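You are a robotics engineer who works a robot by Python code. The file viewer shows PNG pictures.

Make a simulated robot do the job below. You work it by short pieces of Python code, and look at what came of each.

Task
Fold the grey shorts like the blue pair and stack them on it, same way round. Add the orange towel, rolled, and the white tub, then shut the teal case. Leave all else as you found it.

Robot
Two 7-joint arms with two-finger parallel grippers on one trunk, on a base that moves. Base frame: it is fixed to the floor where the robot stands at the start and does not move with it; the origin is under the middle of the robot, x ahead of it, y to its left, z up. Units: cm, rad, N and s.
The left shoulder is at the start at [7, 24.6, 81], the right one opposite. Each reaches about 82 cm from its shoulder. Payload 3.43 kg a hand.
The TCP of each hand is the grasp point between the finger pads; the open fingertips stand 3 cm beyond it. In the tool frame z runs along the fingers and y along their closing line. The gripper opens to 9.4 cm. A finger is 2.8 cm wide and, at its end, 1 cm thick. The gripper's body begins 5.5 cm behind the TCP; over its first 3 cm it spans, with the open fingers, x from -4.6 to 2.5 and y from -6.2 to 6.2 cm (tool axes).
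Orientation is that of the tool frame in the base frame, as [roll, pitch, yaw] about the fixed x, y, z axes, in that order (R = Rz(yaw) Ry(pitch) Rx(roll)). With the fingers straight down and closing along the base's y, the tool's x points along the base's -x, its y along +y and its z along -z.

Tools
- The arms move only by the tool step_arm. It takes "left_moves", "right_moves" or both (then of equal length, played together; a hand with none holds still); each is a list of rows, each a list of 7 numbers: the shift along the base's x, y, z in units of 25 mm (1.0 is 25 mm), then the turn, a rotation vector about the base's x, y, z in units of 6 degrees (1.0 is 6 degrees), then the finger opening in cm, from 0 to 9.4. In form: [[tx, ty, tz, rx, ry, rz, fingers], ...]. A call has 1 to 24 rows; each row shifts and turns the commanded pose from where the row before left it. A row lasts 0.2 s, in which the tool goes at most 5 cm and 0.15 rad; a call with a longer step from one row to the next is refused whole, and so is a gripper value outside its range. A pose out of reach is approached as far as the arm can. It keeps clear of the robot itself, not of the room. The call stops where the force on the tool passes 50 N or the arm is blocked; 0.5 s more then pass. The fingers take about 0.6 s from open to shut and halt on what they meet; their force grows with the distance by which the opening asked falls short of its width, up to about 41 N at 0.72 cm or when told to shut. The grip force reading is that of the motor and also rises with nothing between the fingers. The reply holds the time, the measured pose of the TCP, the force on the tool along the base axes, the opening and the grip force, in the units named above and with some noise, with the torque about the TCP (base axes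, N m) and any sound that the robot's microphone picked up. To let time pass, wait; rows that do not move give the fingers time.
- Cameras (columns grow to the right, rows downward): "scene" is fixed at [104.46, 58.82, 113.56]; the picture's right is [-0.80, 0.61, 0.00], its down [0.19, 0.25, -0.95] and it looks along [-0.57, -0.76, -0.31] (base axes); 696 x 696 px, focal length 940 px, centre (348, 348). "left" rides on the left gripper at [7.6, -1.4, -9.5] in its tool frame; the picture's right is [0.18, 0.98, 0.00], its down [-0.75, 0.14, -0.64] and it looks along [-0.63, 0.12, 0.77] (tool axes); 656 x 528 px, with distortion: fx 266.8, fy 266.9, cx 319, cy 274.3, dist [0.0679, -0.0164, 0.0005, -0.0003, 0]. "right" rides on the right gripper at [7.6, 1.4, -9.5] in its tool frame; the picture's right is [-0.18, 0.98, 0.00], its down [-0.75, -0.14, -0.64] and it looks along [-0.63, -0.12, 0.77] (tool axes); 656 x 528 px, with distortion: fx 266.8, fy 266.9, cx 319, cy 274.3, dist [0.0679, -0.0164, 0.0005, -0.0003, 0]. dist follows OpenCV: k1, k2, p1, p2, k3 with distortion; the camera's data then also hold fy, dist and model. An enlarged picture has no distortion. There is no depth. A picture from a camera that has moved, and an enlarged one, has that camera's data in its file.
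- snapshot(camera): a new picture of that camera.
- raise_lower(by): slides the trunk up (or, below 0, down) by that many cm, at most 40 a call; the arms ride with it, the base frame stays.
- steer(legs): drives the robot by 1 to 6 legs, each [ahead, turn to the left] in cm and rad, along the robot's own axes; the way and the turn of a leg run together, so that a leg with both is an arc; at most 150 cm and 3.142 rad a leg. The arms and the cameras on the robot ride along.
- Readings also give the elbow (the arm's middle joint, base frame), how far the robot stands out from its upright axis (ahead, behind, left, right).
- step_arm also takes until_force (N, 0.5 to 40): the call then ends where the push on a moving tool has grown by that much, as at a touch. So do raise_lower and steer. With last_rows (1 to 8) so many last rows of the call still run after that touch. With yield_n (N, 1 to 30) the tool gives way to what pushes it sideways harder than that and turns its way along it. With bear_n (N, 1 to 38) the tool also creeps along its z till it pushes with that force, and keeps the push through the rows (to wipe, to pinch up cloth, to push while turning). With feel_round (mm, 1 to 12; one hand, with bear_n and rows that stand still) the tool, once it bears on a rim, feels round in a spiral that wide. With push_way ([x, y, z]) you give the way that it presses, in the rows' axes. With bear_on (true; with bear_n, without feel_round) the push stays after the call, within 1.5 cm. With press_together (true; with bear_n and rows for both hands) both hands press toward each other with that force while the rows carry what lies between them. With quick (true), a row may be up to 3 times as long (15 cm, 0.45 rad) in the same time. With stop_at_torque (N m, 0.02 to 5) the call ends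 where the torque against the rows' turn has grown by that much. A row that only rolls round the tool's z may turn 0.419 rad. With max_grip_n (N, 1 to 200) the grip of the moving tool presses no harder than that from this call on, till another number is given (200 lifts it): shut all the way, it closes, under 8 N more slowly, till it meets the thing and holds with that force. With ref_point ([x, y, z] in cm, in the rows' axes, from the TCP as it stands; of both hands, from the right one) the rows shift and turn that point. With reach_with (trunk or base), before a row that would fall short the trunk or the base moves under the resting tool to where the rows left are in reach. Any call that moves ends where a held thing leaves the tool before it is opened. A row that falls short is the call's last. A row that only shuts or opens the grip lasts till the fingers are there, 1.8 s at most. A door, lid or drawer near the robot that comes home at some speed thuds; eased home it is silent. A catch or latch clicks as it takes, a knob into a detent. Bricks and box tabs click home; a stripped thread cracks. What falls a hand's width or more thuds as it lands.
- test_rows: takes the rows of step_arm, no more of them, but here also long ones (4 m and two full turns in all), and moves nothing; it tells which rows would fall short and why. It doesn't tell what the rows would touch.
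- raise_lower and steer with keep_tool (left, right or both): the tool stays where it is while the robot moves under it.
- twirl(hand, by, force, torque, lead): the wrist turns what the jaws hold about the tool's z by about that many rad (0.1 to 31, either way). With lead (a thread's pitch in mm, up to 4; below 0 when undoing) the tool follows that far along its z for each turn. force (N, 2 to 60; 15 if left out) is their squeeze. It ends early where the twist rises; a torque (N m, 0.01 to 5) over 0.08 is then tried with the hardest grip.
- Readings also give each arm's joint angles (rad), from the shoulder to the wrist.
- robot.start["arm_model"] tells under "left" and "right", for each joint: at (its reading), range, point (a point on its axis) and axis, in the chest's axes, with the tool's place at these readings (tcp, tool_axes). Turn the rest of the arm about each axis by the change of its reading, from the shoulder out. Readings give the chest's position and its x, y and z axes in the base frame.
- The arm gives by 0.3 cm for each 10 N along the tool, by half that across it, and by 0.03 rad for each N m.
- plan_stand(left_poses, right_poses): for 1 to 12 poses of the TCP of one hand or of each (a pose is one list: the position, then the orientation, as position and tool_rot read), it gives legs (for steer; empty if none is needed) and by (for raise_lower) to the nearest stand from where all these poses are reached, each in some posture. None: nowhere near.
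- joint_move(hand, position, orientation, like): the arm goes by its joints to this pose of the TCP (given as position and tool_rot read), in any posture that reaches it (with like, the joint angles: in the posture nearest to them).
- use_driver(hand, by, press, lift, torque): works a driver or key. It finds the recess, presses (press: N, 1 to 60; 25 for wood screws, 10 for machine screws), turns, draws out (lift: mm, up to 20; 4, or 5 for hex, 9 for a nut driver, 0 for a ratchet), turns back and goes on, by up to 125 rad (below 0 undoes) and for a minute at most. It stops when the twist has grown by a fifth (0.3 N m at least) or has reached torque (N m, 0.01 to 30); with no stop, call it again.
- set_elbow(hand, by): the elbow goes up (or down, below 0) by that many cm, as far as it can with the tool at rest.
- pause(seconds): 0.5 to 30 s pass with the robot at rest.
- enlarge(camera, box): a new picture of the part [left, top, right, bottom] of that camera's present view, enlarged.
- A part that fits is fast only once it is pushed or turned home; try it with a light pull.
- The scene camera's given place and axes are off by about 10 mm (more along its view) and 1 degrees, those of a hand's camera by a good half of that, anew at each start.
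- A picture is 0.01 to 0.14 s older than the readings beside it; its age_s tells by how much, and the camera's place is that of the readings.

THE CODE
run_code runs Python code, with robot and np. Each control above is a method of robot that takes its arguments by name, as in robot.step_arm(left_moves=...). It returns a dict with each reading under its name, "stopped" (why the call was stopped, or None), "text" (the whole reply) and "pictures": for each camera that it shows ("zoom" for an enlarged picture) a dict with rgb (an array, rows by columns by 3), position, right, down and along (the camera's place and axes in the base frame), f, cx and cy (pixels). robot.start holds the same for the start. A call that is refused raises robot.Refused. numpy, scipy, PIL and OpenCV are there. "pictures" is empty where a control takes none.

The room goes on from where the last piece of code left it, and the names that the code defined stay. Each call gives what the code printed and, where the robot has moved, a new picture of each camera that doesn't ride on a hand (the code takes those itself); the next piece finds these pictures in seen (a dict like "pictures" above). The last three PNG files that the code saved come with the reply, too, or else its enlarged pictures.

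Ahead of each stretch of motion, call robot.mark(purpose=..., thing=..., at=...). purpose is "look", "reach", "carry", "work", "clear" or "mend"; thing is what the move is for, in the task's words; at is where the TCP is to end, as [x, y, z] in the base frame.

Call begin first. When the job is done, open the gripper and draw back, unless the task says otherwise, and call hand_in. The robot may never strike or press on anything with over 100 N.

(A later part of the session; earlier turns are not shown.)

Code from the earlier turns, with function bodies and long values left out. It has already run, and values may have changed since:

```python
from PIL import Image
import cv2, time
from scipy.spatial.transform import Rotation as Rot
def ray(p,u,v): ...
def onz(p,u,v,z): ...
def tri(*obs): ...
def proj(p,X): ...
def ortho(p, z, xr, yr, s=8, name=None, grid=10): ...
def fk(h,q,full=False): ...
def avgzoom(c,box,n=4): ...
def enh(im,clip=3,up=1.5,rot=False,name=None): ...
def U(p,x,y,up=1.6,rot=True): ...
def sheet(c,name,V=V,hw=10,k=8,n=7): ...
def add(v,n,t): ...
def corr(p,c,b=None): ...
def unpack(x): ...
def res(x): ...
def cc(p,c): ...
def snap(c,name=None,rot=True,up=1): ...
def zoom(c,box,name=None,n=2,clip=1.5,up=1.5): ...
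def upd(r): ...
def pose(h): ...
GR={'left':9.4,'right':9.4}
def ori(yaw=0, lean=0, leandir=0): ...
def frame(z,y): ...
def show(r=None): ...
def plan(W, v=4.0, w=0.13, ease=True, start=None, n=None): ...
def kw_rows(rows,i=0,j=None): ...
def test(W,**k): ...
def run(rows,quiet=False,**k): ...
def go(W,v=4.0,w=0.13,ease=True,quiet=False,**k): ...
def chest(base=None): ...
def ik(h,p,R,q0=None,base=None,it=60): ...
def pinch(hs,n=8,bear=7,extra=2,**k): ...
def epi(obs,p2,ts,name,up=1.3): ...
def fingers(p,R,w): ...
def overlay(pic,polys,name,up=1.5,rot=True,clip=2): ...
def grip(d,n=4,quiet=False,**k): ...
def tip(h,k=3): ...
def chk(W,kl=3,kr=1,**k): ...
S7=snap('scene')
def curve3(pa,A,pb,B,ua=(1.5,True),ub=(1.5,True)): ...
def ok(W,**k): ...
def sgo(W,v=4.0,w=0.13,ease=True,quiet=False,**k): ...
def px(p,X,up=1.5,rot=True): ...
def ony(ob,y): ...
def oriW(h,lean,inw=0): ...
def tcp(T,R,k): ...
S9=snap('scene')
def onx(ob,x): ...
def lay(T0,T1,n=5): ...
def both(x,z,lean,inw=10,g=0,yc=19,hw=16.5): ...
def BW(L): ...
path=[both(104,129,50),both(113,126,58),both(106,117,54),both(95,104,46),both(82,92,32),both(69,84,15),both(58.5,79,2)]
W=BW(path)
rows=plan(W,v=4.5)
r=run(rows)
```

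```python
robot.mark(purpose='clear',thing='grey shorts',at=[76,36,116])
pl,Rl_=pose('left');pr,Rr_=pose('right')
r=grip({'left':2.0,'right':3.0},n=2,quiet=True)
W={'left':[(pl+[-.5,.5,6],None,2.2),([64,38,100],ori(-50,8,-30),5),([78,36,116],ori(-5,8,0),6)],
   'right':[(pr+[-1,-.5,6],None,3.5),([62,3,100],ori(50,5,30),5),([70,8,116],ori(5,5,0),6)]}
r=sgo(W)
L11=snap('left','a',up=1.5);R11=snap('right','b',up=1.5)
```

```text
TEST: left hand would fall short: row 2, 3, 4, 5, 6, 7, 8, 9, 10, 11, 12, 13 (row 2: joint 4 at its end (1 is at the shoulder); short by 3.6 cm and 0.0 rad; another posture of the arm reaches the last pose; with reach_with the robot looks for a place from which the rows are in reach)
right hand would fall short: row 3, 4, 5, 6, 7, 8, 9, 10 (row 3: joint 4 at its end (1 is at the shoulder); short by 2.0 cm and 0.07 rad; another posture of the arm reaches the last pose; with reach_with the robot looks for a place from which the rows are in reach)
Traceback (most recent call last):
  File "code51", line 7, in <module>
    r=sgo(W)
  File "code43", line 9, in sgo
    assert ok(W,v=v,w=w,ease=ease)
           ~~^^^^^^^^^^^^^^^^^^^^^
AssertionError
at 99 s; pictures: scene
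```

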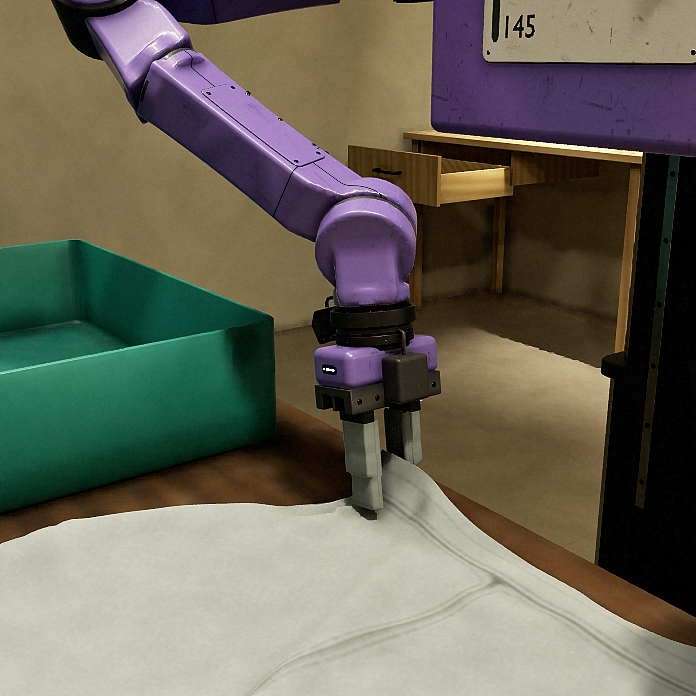

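```python
W={'left':[(pl+[0,.5,5.5],oriW('left',-16,12),2.2),([68,38,95],Rot.from_rotvec([0,np.radians(12),0])*ori(-60,8,-90),5),([80,36,114],ori(-5,5,0),6)],
   'right':[(pr+[-.7,-.5,6.5],oriW('right',-14,10),3.5),([66,4,96],Rot.from_rotvec([0,np.radians(10),0])*ori(60,5,90),5),([73,8,114],ori(5,3,0),6)]}
r=sgo(W)
L11=snap('left','a',up=1.5);R11=snap('right','b',up=1.5)
```

```text
t=102.7 stop=None base=[36.3, 12.37, -0.03] chest z=122.96
 left: p=[79.98, 36.01, 114.01] rot=[3.136, 0.086, 3.054] F=[-0.7, -1.2, 0.4] w=6.01 gf=0.0 q=[2.752, 0.89, 0.548, 2.114, -0.63, -1.484, 1.175] el=[54.0, 58.1, 140.0]
 right: p=[73.0, 8.02, 113.99] rot=[-3.14, 0.052, -3.054] F=[-0.2, -0.1, -0.7] w=5.97 gf=0.0 q=[2.56, 0.346, 0.981, 2.063, -0.442, -1.299, 1.503] el=[58.89, -20.3, 145.5]
 >> left joints allow a turn about the tool's z of: [4.538, -2.269]
 >> right joints allow a turn about the tool's z of: [2.094, -5.76]
at 103 s; pictures: scene, a.png, b.png
```

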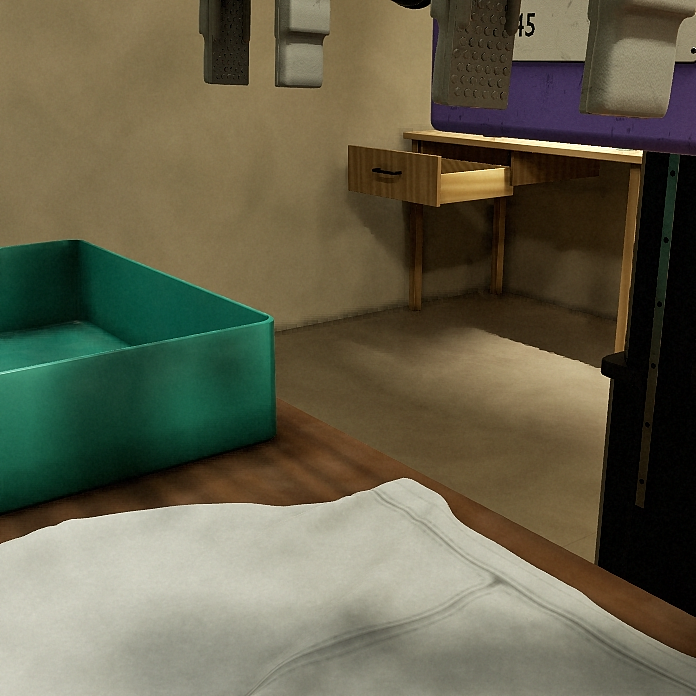

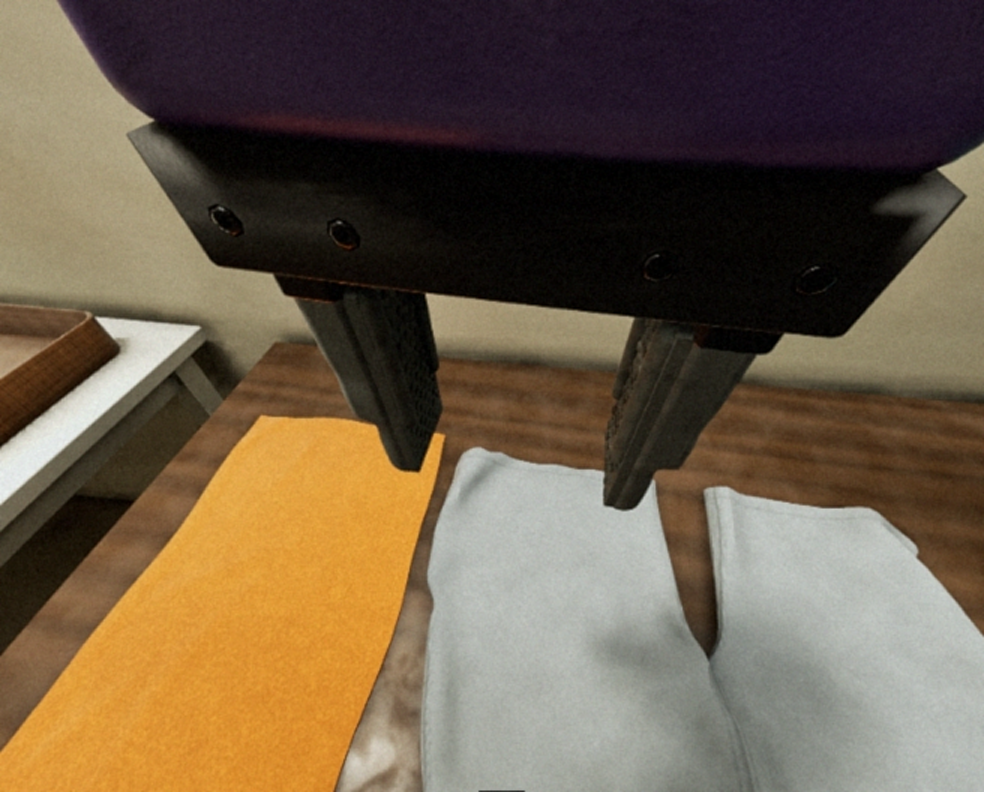

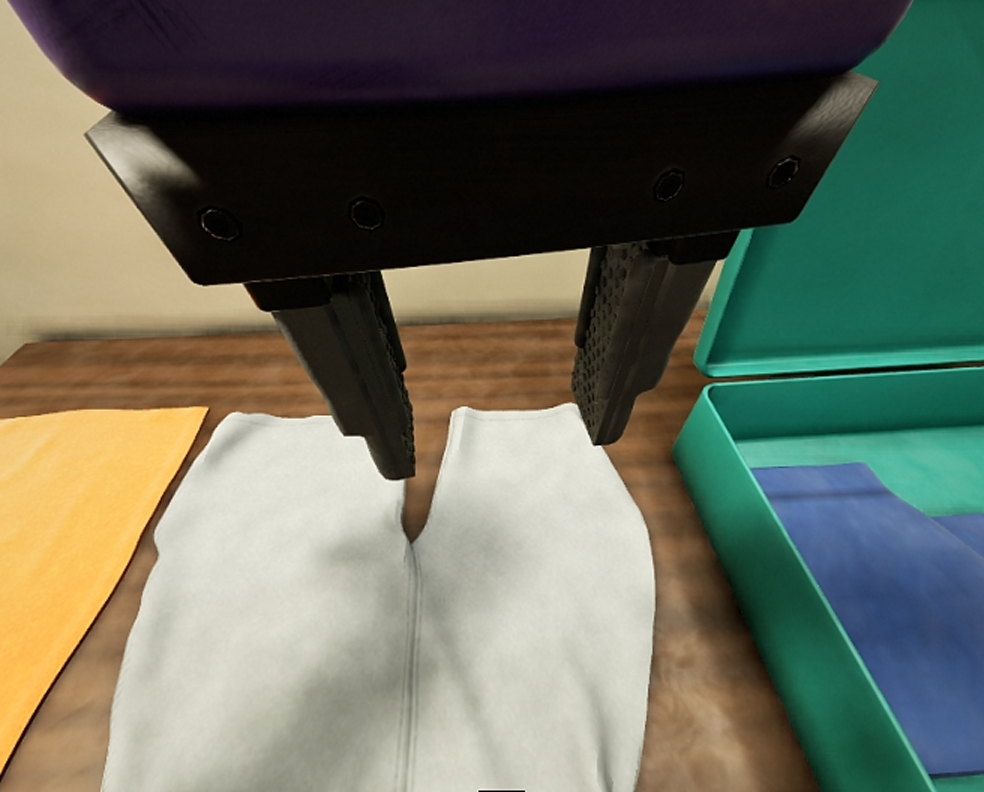

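```python
S11=snap('scene')
def mosaic(ps,z,xr,yr,s,name,grid=5):
    ims=[ortho(p,z,xr,yr,s,grid=0) for p in ps];o=ims[0].copy()
    for im in ims[1:]:
        m=o.sum(2)<5;m=cv2.dilate(m.astype(np.uint8),np.ones((5,5)))>0;o[m]=im[m]
    return gridit(o,xr,yr,s,name,grid)
def gridit(im,xr,yr,s,name,grid=5,clip=2):
    im=enh(im,clip=clip,up=1).copy();ov=im.copy()
    xs=range(int(np.ceil(xr[0]/grid)*grid),int(xr[1])+1,grid);ys=range(int(np.ceil(yr[0]/grid)*grid),int(yr[1])+1,grid)
    for x in xs: r=int(round((xr[1]-x)*s));cv2.line(ov,(0,r),(im.shape[1],r),(0,255,255),1)
    for y in ys: c=int(round((yr[1]-y)*s));cv2.line(ov,(c,0),(c,im.shape[0]),(0,255,255),1)
    im=cv2.addWeighted(ov,0.3,im,0.7,0)
    for x in xs: cv2.putText(im,str(x),(2,int(round((xr[1]-x)*s))-2),0,0.45,(255,255,0),1)
    for y in ys: cv2.putText(im,str(y),(int(round((yr[1]-y)*s))+2,12),0,0.45,(255,255,0),1)
    Image.fromarray(im).save(name+'.png');return im
mosaic([R11,S11],76.6,(50,112),(-18,55),14,'a');mosaic([L11,S11],76.6,(50,112),(-18,55),14,'b')
Za=zoom('left',[20,120,400,250],'c',n=3,clip=2)
```

```text
at 103 s; pictures: a.png, b.png, c.png
```

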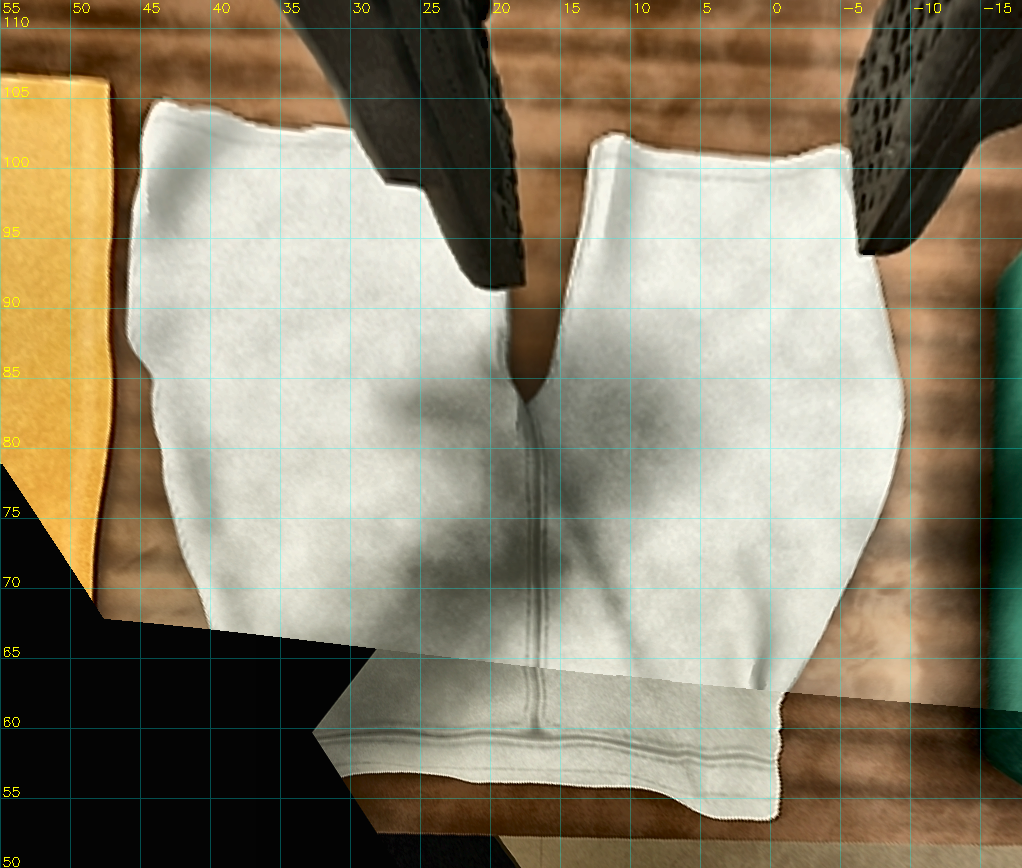

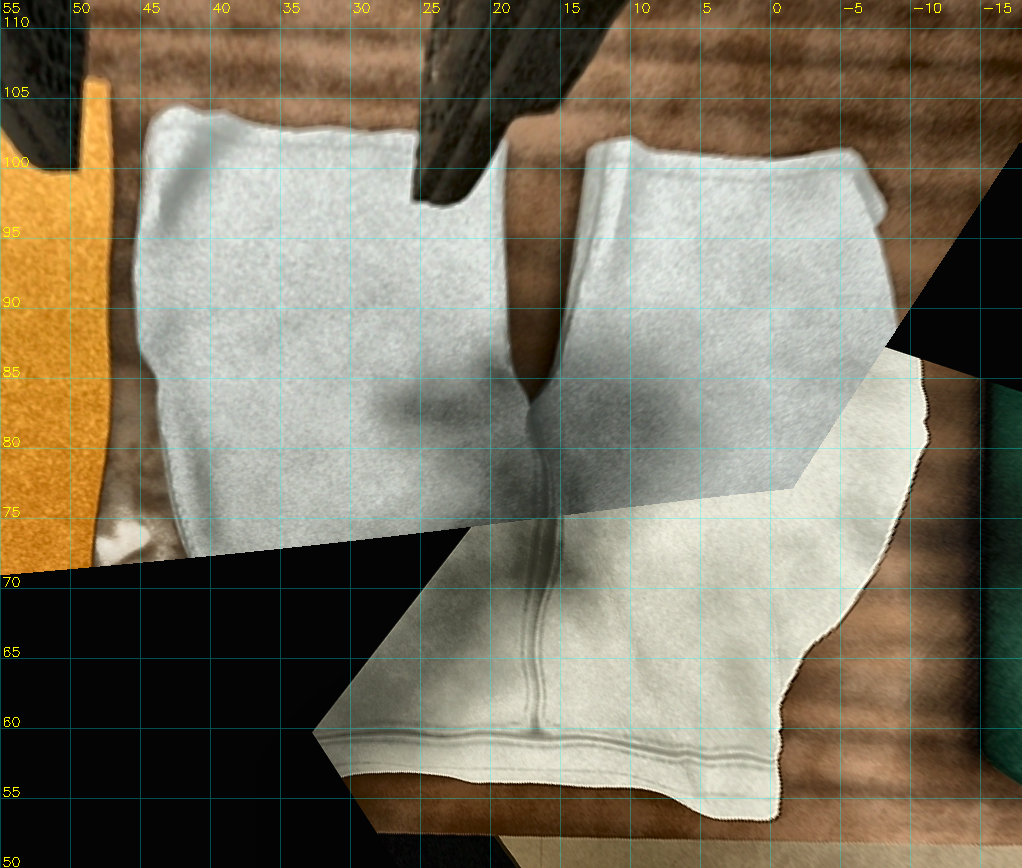

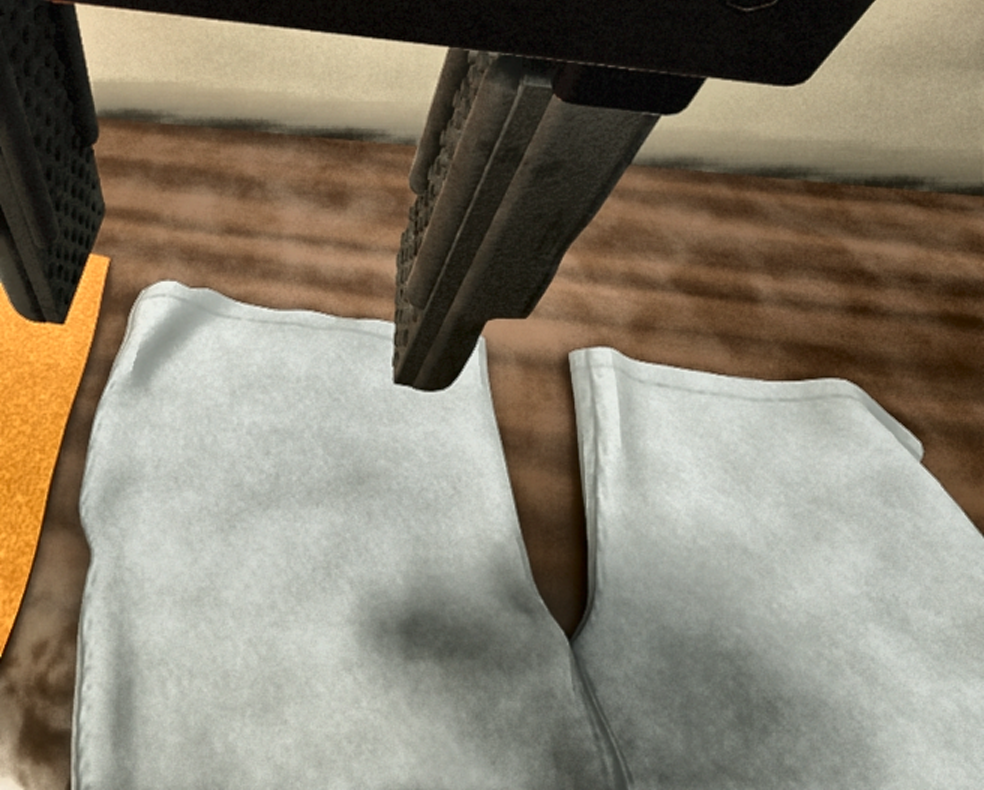

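```python
robot.mark(purpose='mend',thing='grey shorts (tucked hem corner)',at=[100,-5,92])
r=sgo({'right':[([90,0,104],ori(0,14,-10),6),([100,-5,92],ori(0,22,-15),6)]})
R12=snap('right','a',up=1.5)
Za=zoom('right',[220,20,460,220],'b',n=3,clip=2)
gridit(ortho(R12,76.8,(82,108),(-18,16),28,grid=0),(82,108),(-18,16),28,'c',2);
```

```text
t=105.5 stop=None base=[36.3, 12.37, -0.03] chest z=122.95
 left: p=[79.95, 35.96, 113.98] rot=[3.136, 0.087, 3.054] F=[-1.7, -0.7, 0.5] w=6.01 gf=0.0 q=[2.752, 0.888, 0.548, 2.115, -0.63, -1.482, 1.175] el=[54.0, 58.1, 140.0]
 right: p=[99.97, -5.07, 92.03] rot=[-3.035, 0.368, -3.122] F=[0.0, 1.3, -0.7] w=5.97 gf=0.2 q=[1.873, 0.227, 0.632, 1.299, -1.169, -0.833, 1.208] el=[70.2, -17.9, 129.2]
 >> right joints allow a turn about the tool's z of: [2.793, -4.189]
at 105 s; pictures: scene, a.png, b.png, c.png
```

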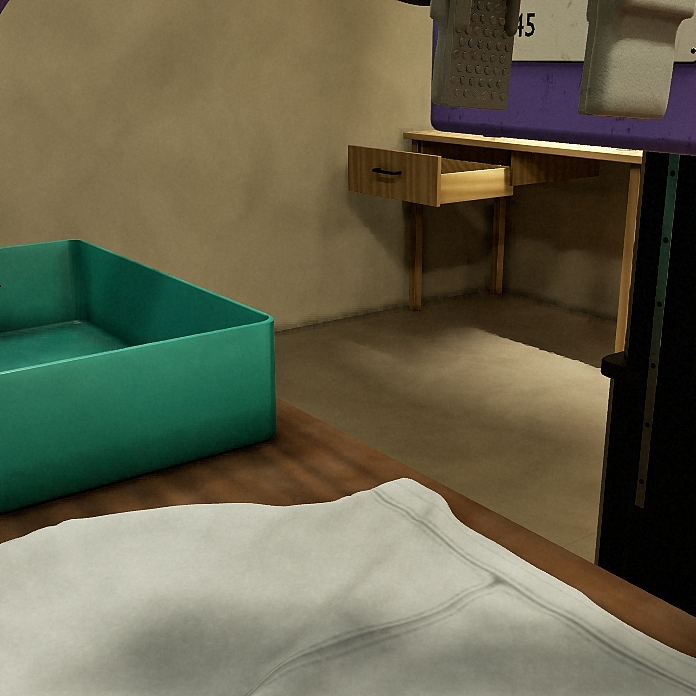

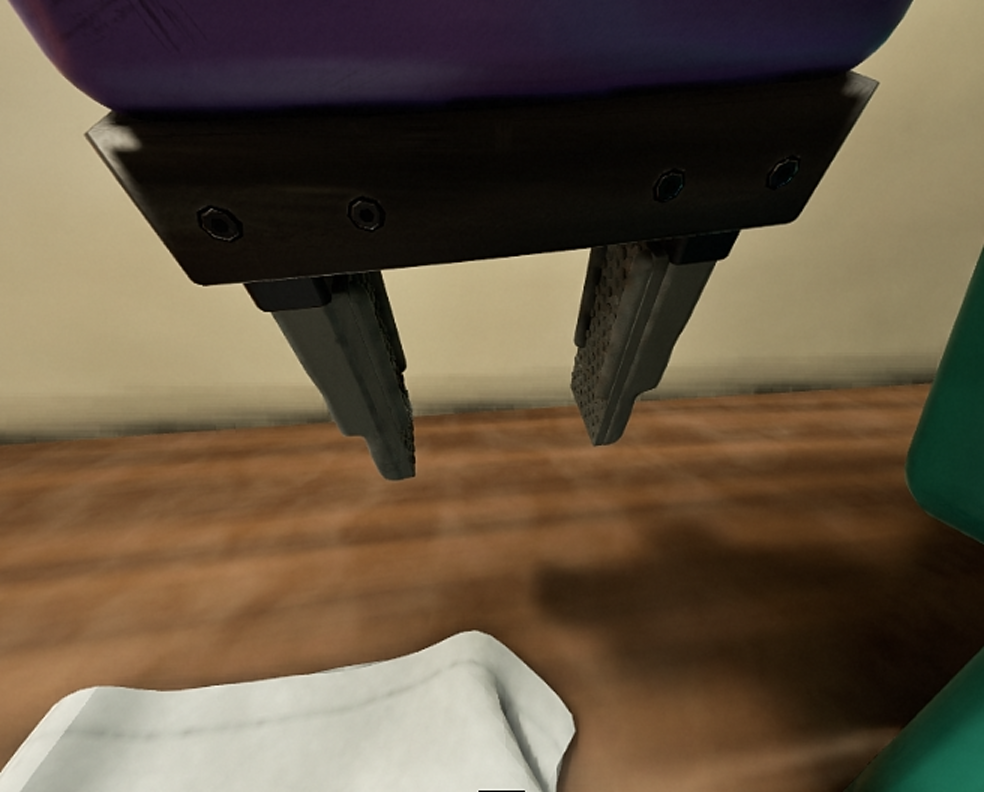

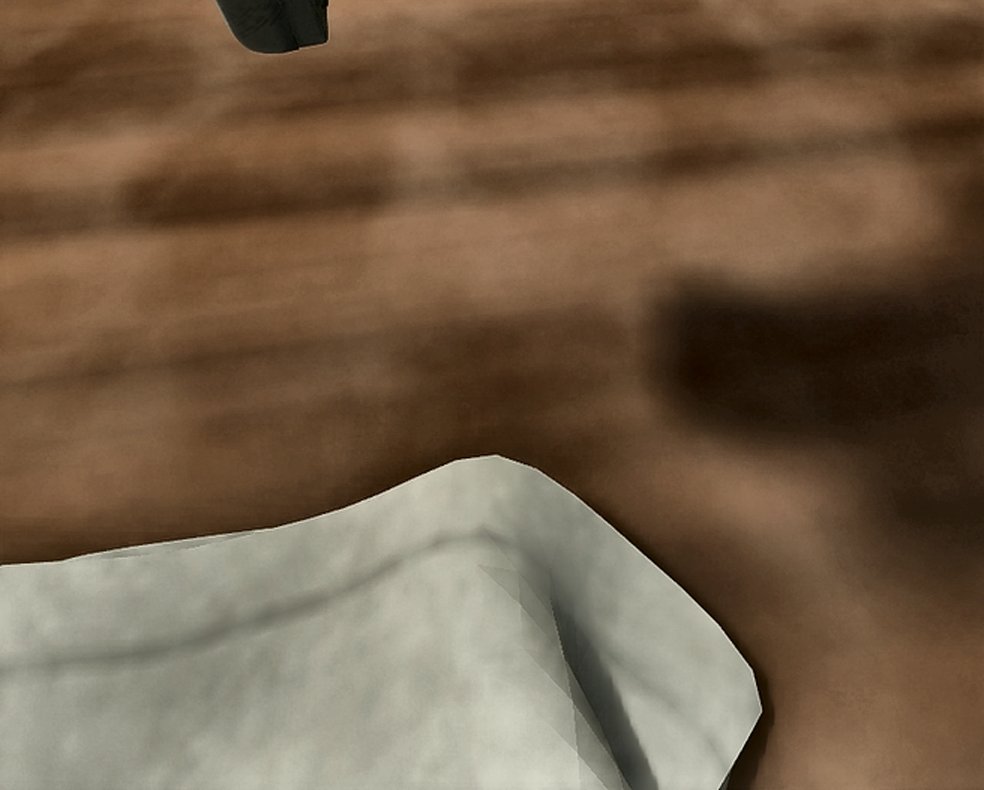

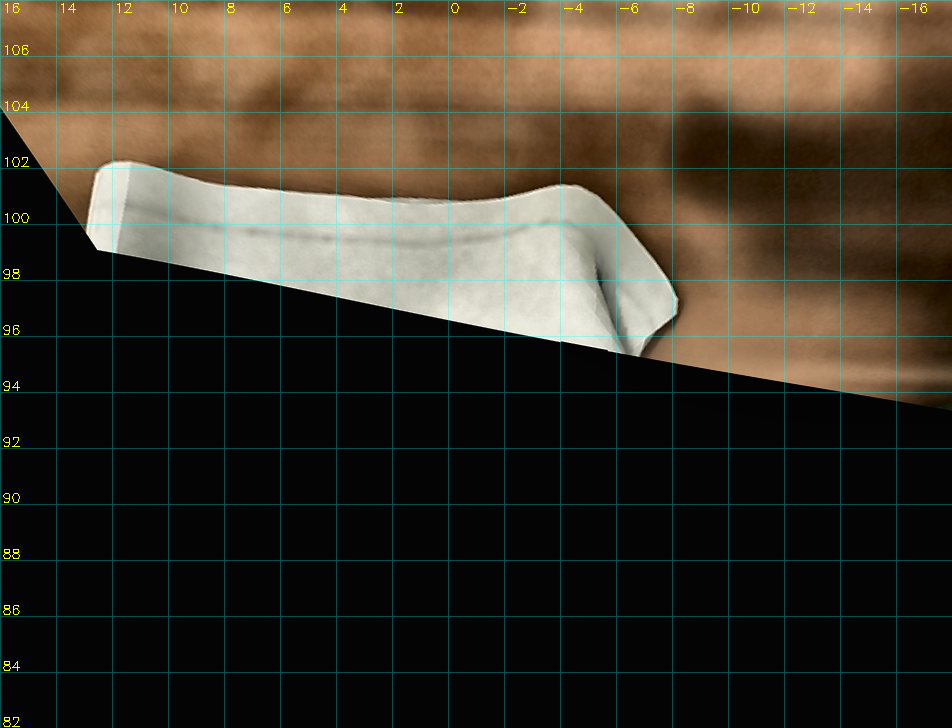

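```python
Rq=ori(0,7,-20)
robot.mark(purpose='mend',thing='grey shorts (smooth out the tucked hem corner)',at=[102,-10.2,79.3])
r=sgo({'right':[(tcp([98,-6.9,90],Rq,3),Rq,0)]},quiet=True)
r=upd(robot.raise_lower(by=-11))
r=go({'right':[(tcp([98,-6.9,75],Rq,3),Rq,0)]},v=.6,ease=False,until_force=4)
print(tip('right'))
R13=snap('right','a',up=1.5)
```

```text
t=111.1 stop=stopped in row 7 (right hand): the force on the tool changed by as much as was asked; the commanded pose now lies on the row's line, as far along as the tool got base=[36.3, 12.37, -0.03] chest z=111.91
 left: p=[79.93, 35.98, 103.02] rot=[3.136, 0.087, 3.054] F=[-1.0, -0.4, 0.3] w=6.01 gf=0.1 q=[2.758, 0.887, 0.545, 2.115, -0.627, -1.482, 1.171] el=[54.0, 58.1, 129.0]
 right: p=[97.63, -6.78, 79.45] rot=[-3.101, 0.112, -3.138] F=[-0.3, 0.3, 1.0] w=0.0 gf=30.4 q=[1.775, 0.3, 0.742, 1.173, -0.841, -1.073, 0.942] el=[70.2, -19.8, 115.5]
 >> right joints allow a turn about the tool's z of: [2.793, -4.014]
 >> stopped in row 7 (right hand): the force on the tool changed by as much as was asked; the commanded pose now lies on the row's line, as far along as the tool got
[97.96545699 -6.90054012 76.47125216]
at 111 s; pictures: scene, a.png
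```

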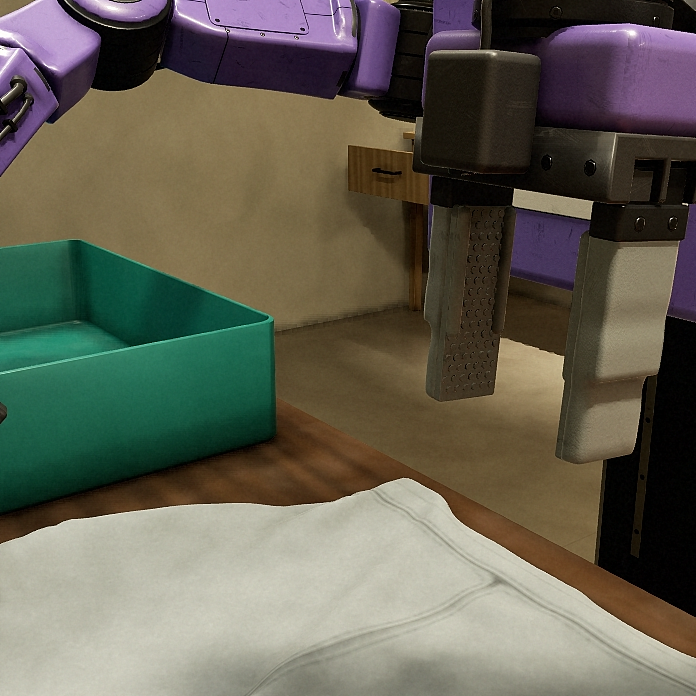

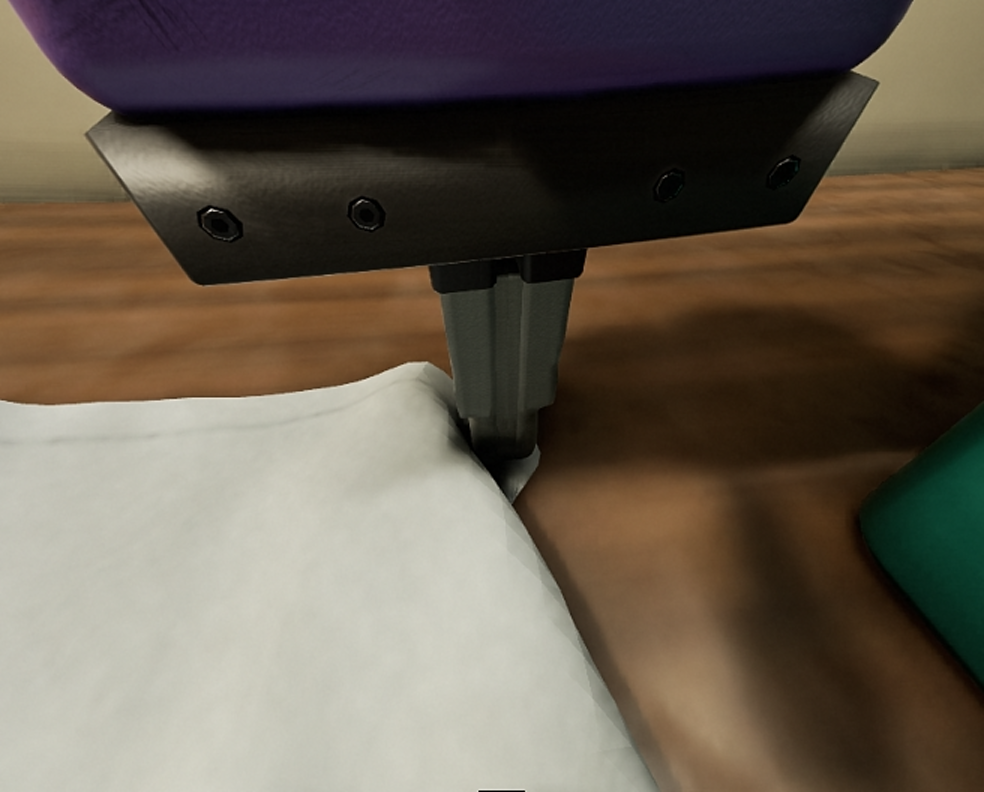

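```python
p,R=pose('right')
r=go({'right':[(p+[3.8,-4.0,0],R,0)]},v=.8,bear_n=4)
R13=snap('right','a',up=1.5);L13=snap('left','b',up=1.5)
```

```text
t=113.3 stop=None base=[36.3, 12.37, -0.03] chest z=111.91
 left: p=[79.97, 35.97, 103.01] rot=[3.136, 0.087, 3.054] F=[-1.1, -0.5, 0.4] w=6.01 gf=0.1 q=[2.758, 0.887, 0.545, 2.115, -0.627, -1.48, 1.171] el=[54.0, 58.1, 129.1]
 right: p=[101.46, -10.82, 79.37] rot=[-3.101, 0.112, -3.14] F=[-0.8, 0.2, -0.1] w=0.0 gf=30.6 q=[1.674, 0.29, 0.785, 0.911, -0.75, -1.157, 0.759] el=[70.5, -19.4, 112.8]
 >> right joints allow a turn about the tool's z of: [2.793, -3.84]
at 113 s; pictures: scene, a.png, b.png
```

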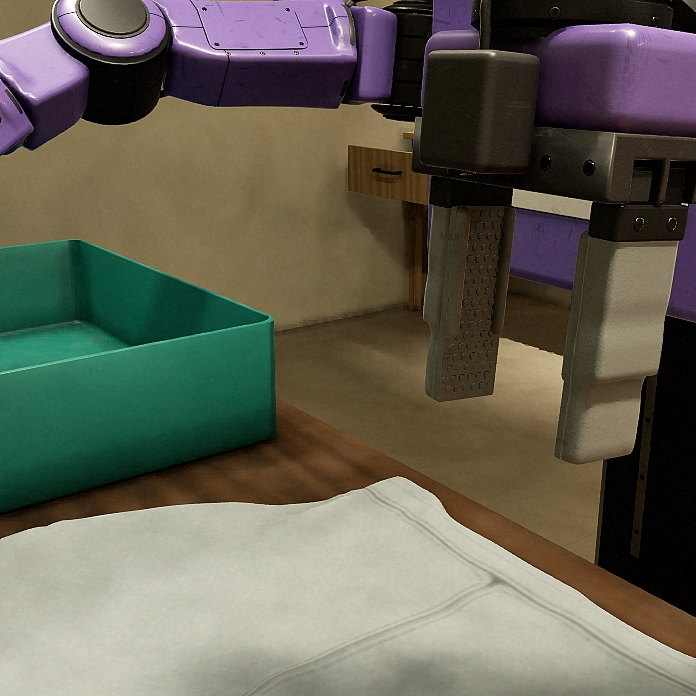

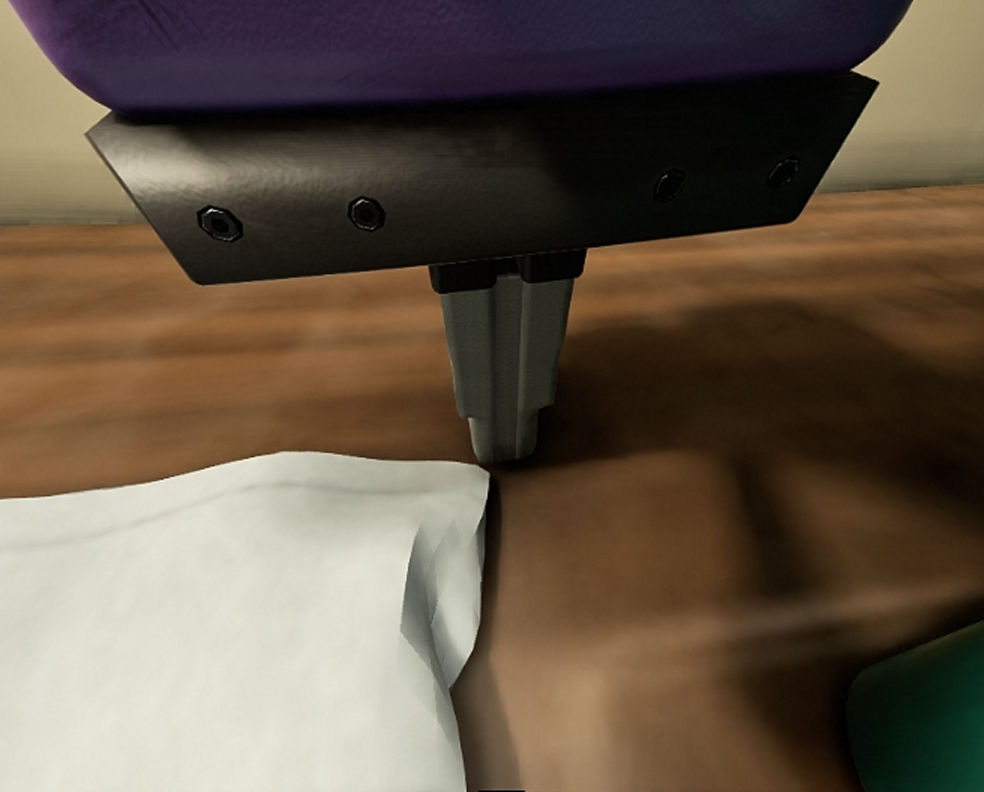

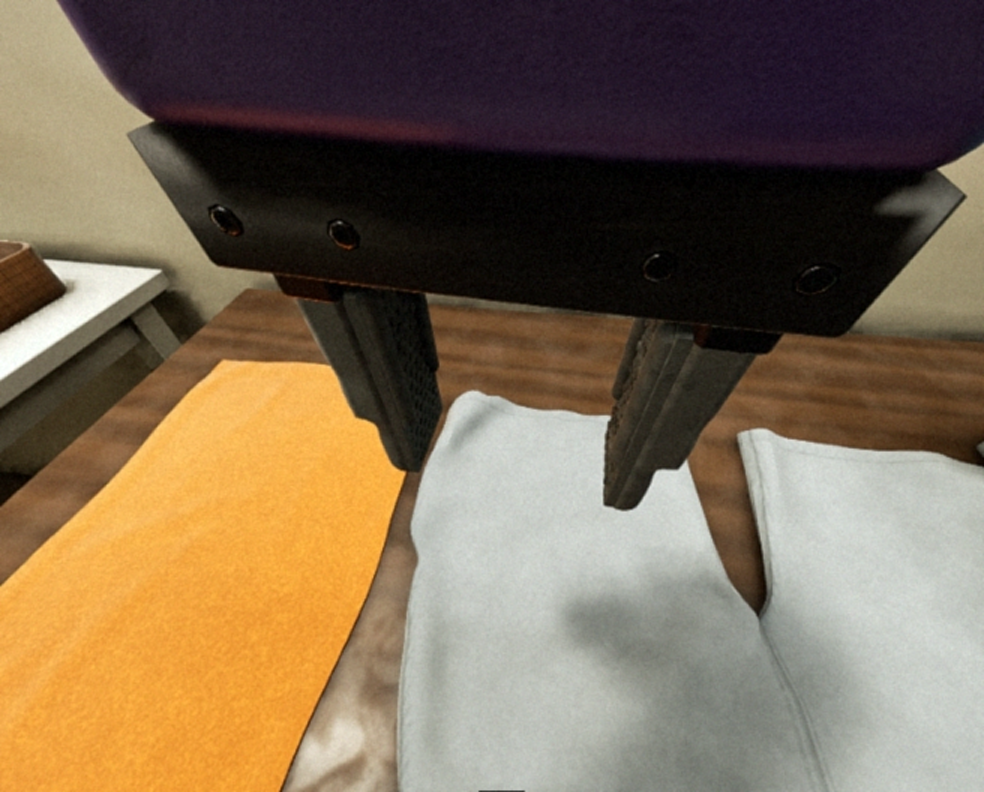

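```python
robot.mark(purpose='reach',thing='grey shorts (left side seam)',at=[64,38,90])
p,R=pose('right')
r=sgo({'right':[(p+[-.5,1.5,5],ori(0,10,-20),1),([88,-1,97],ori(0,3,0),5)],'left':[([85,38,101],None,6),([95,42,95],ori(0,5,0),6)]})
R14=snap('right','a',up=1.5);L14=snap('left')
gridit(ortho(R14,76.6,(76,108),(-18,22),24,grid=0),(76,108),(-18,22),24,'b',2);
gridit(ortho(L14,76.6,(82,110),(18,56),24,grid=0),(82,110),(18,56),24,'c',2);
```

```text
t=115.8 stop=None base=[36.3, 12.37, -0.03] chest z=111.99
 left: p=[95.03, 41.99, 95.02] rot=[3.14, 0.086, -3.142] F=[-2.3, -0.8, 0.2] w=6.01 gf=0.1 q=[2.244, 0.705, 0.62, 1.491, -0.67, -1.326, 0.85] el=[63.8, 53.8, 124.6]
 right: p=[88.01, -0.93, 97.0] rot=[3.142, 0.056, -3.138] F=[0.1, -0.4, -0.5] w=5.12 gf=0.2 q=[2.269, 0.412, 0.801, 1.677, -0.604, -1.311, 1.223] el=[64.3, -22.6, 128.0]
 >> left joints allow a turn about the tool's z of: [4.189, -3.142]
 >> right joints allow a turn about the tool's z of: [2.618, -5.061]
at 116 s; pictures: scene, a.png, b.png, c.png
```

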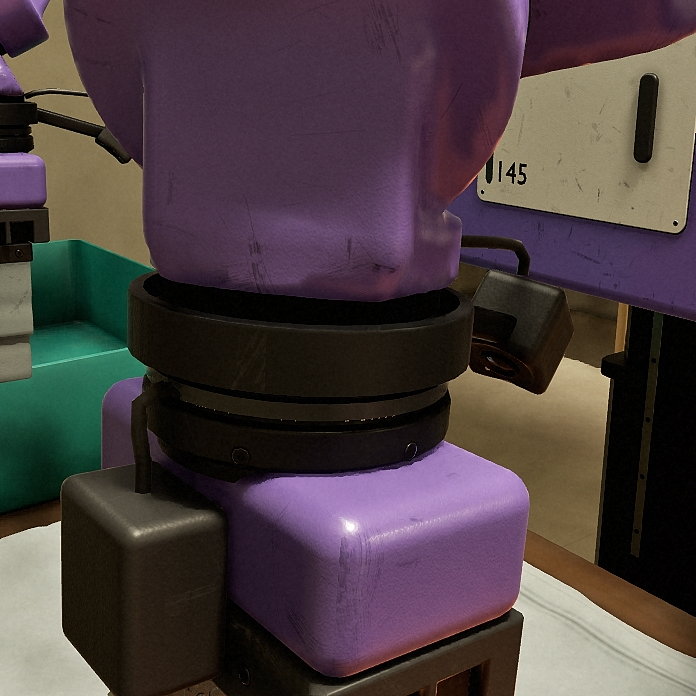

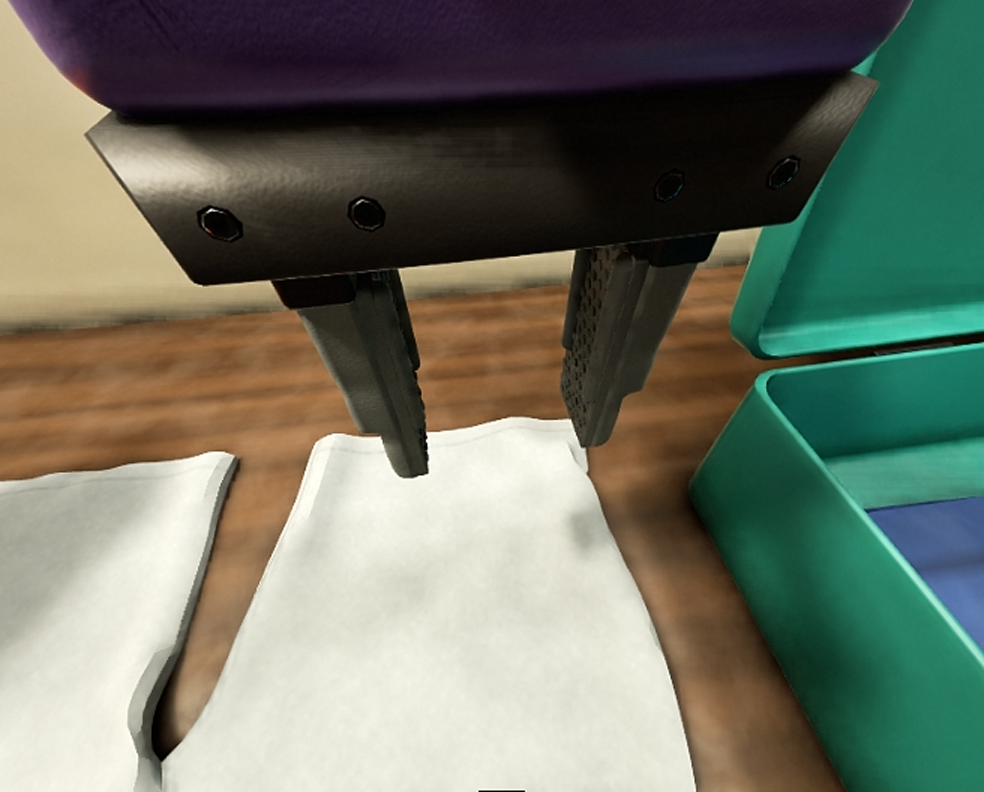

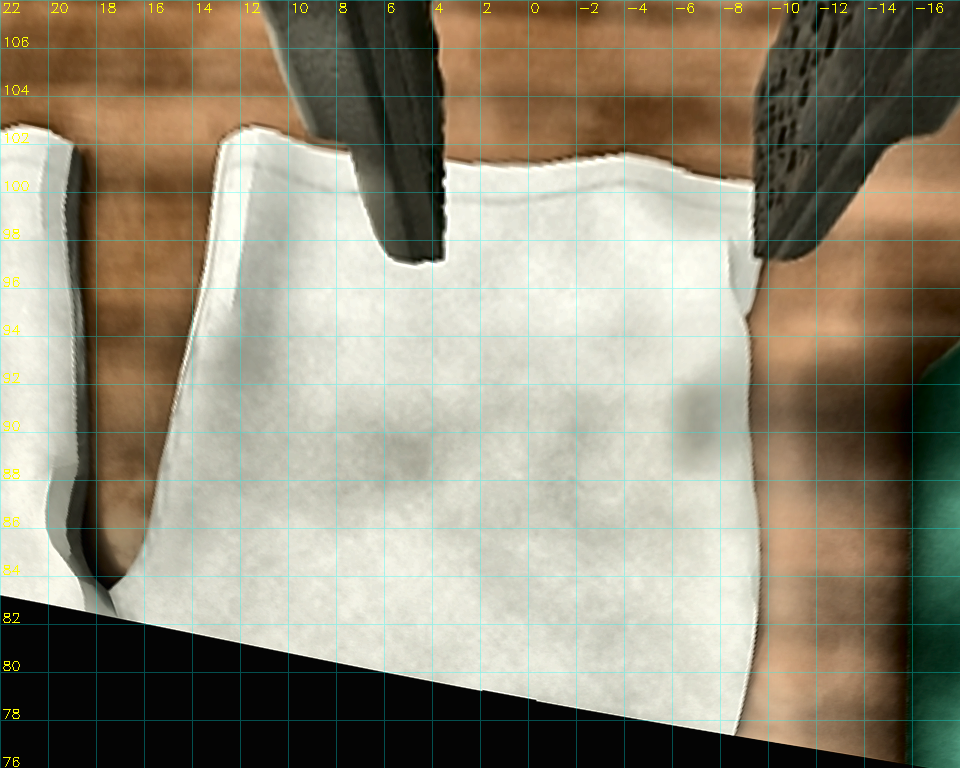

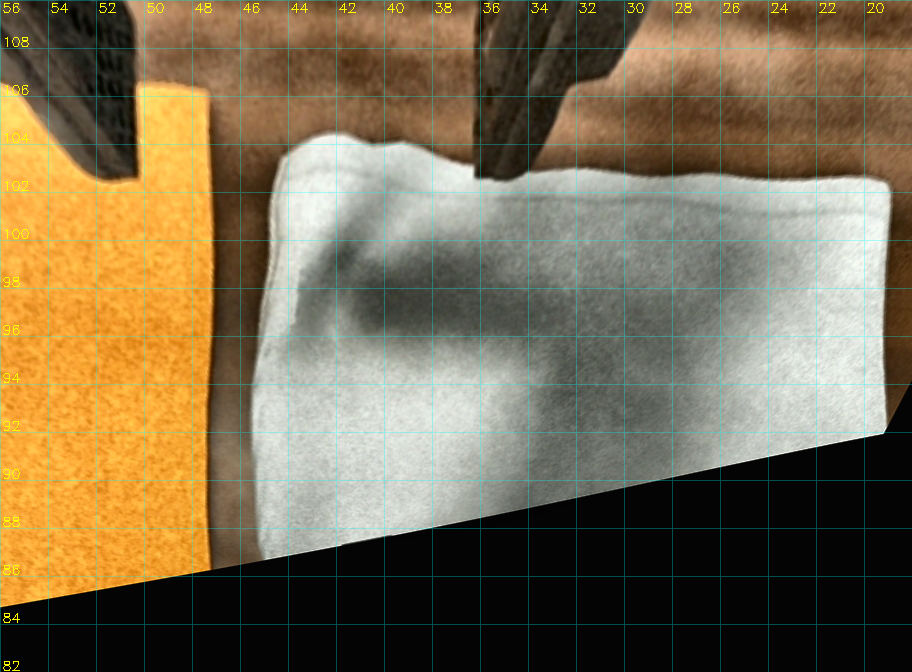

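```python
Rn=ori(0,8,150)
W={'right':[([74,18,98],ori(0,6,150),4.2),([63,34,90],Rn,4.2)],'left':[([97,43,91],ori(0,4,0),4.2),([98.4,43.5,86],ori(0,2,0),4.2)]}
r=sgo(W)
R15=snap('right','a',up=1.5);L15=snap('left')
gridit(ortho(R15,76.6,(50,76),(16,52),26,grid=0),(50,76),(16,52),26,'b',2);
gridit(ortho(L15,76.6,(86,110),(28,56),28,grid=0),(86,110),(28,56),28,'c',2);
```

```text
t=120.0 stop=None base=[36.3, 12.37, -0.03] chest z=111.84
 left: p=[98.35, 43.53, 85.99] rot=[3.14, 0.038, -3.142] F=[-1.0, -0.9, 0.8] w=4.09 gf=0.1 q=[1.951, 0.609, 0.661, 1.213, -0.653, -1.244, 0.693] el=[68.0, 51.3, 118.9]
 right: p=[62.87, 33.98, 90.0] rot=[3.074, -0.119, -3.138] F=[-0.8, -0.4, 0.7] w=4.09 gf=0.0 q=[1.663, -0.354, 1.431, 1.459, -0.892, -1.578, 2.215] el=[68.7, -0.3, 113.8]
 >> left joints allow a turn about the tool's z of: [3.84, -2.967]
 >> right joints allow a turn about the tool's z of: [0.873, -3.316]
at 120 s; pictures: scene, a.png, b.png, c.png
```

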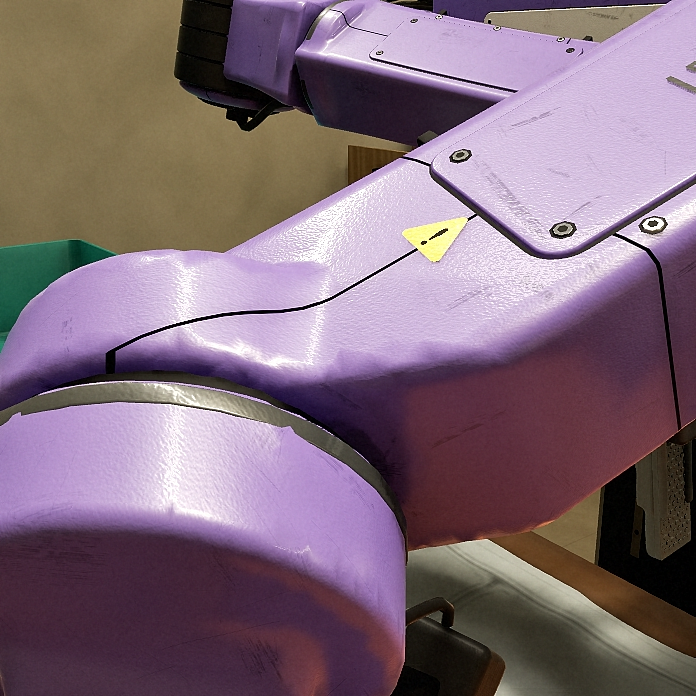

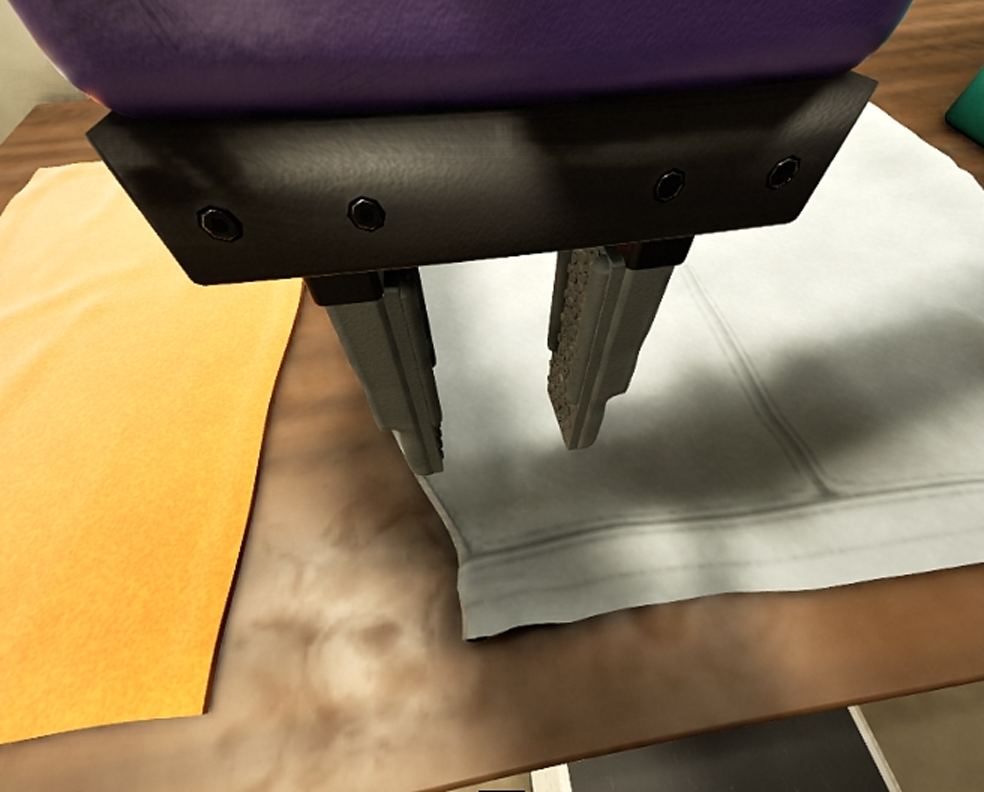

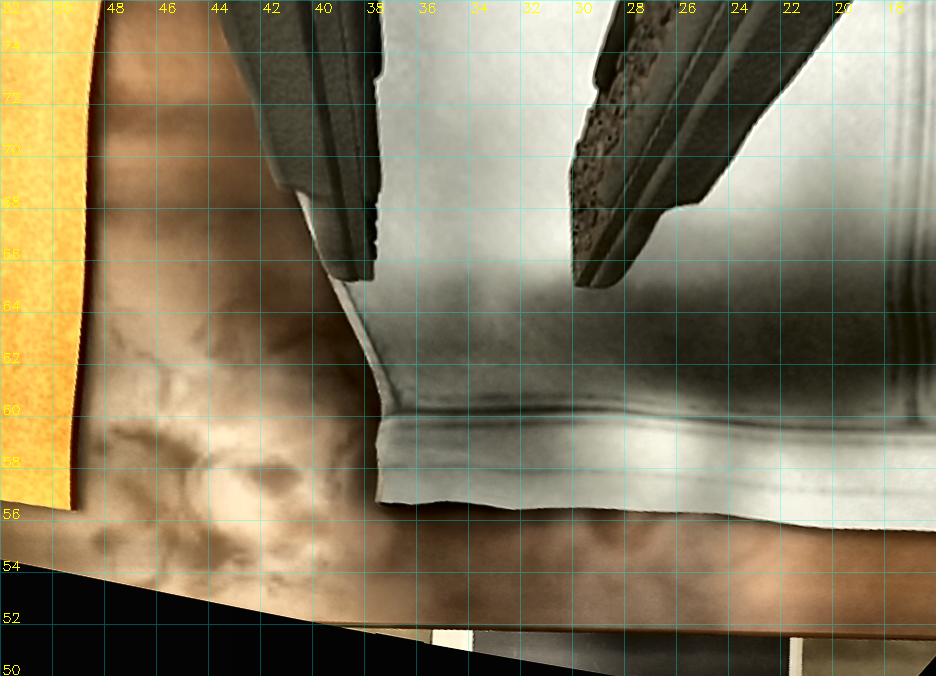

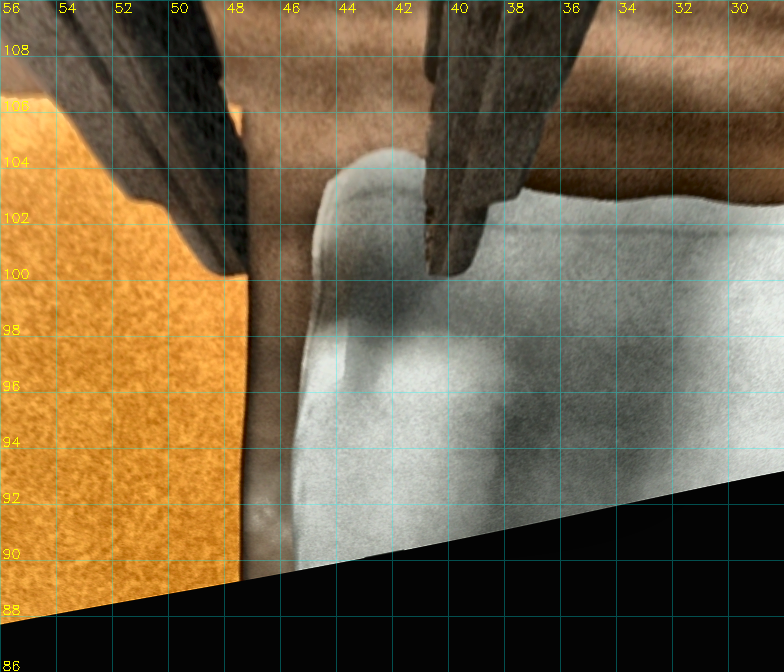

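```python
Rn=ori(0,4.5,-115);Rf=ori(0,4,-90)
robot.mark(purpose='reach',thing='grey shorts (left side seam)',at=[60,36,79.2])
r=sgo({'right':[(tcp([60.3,35.9,81],Rn,3),Rn,4.2),(tcp([60,35.9,76.9],Rn,3),Rn,4.2)],'left':[(tcp([98.6,43.6,80],Rf,3),Rf,4.2),(tcp([98.6,43.6,76.9],Rf,3),Rf,4.2)]},v=2.5,quiet=True)
def still(hs,n): return {h:np.array([[0,0,0,0,0,0,GR[h]]]*n) for h in hs}
r=run(still(['left','right'],5),bear_n=7)
print(tip('left'),tip('right'))
zoom('right',[200,130,440,300],'a',n=2,clip=2);zoom('left',[200,130,440,300],'b',n=2,clip=2)
```

```text
TEST: right hand would fall short: row 2, 3, 4, 5, 6 (row 2: the arm would meet the robot's body; short by 1.3 cm and 0.035 rad; no clear posture reaches the last pose from here; it does with the tool turned by [0.262, 0.0, -0.017] rad about the base axes; with reach_with the robot looks for a place from which the rows are in reach)
Traceback (most recent call last):
  File "code59", line 4, in <module>
    r=sgo({'right':[(tcp([60.3,35.9,81],Rn,3),Rn,4.2),(tcp([60,35.9,76.9],Rn,3),Rn,4.2)],'left':[(tcp([98.6,43.6,80],Rf,3),Rf,4.2),(tcp([98.6,43.6,76.9],Rf,3),Rf,4.2)]},v=2.5,quiet=True)
  File "code43", line 9, in sgo
    assert ok(W,v=v,w=w,ease=ease)
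           ~~^^^^^^^^^^^^^^^^^^^^^
AssertionError
at 120 s; pictures: scene
```

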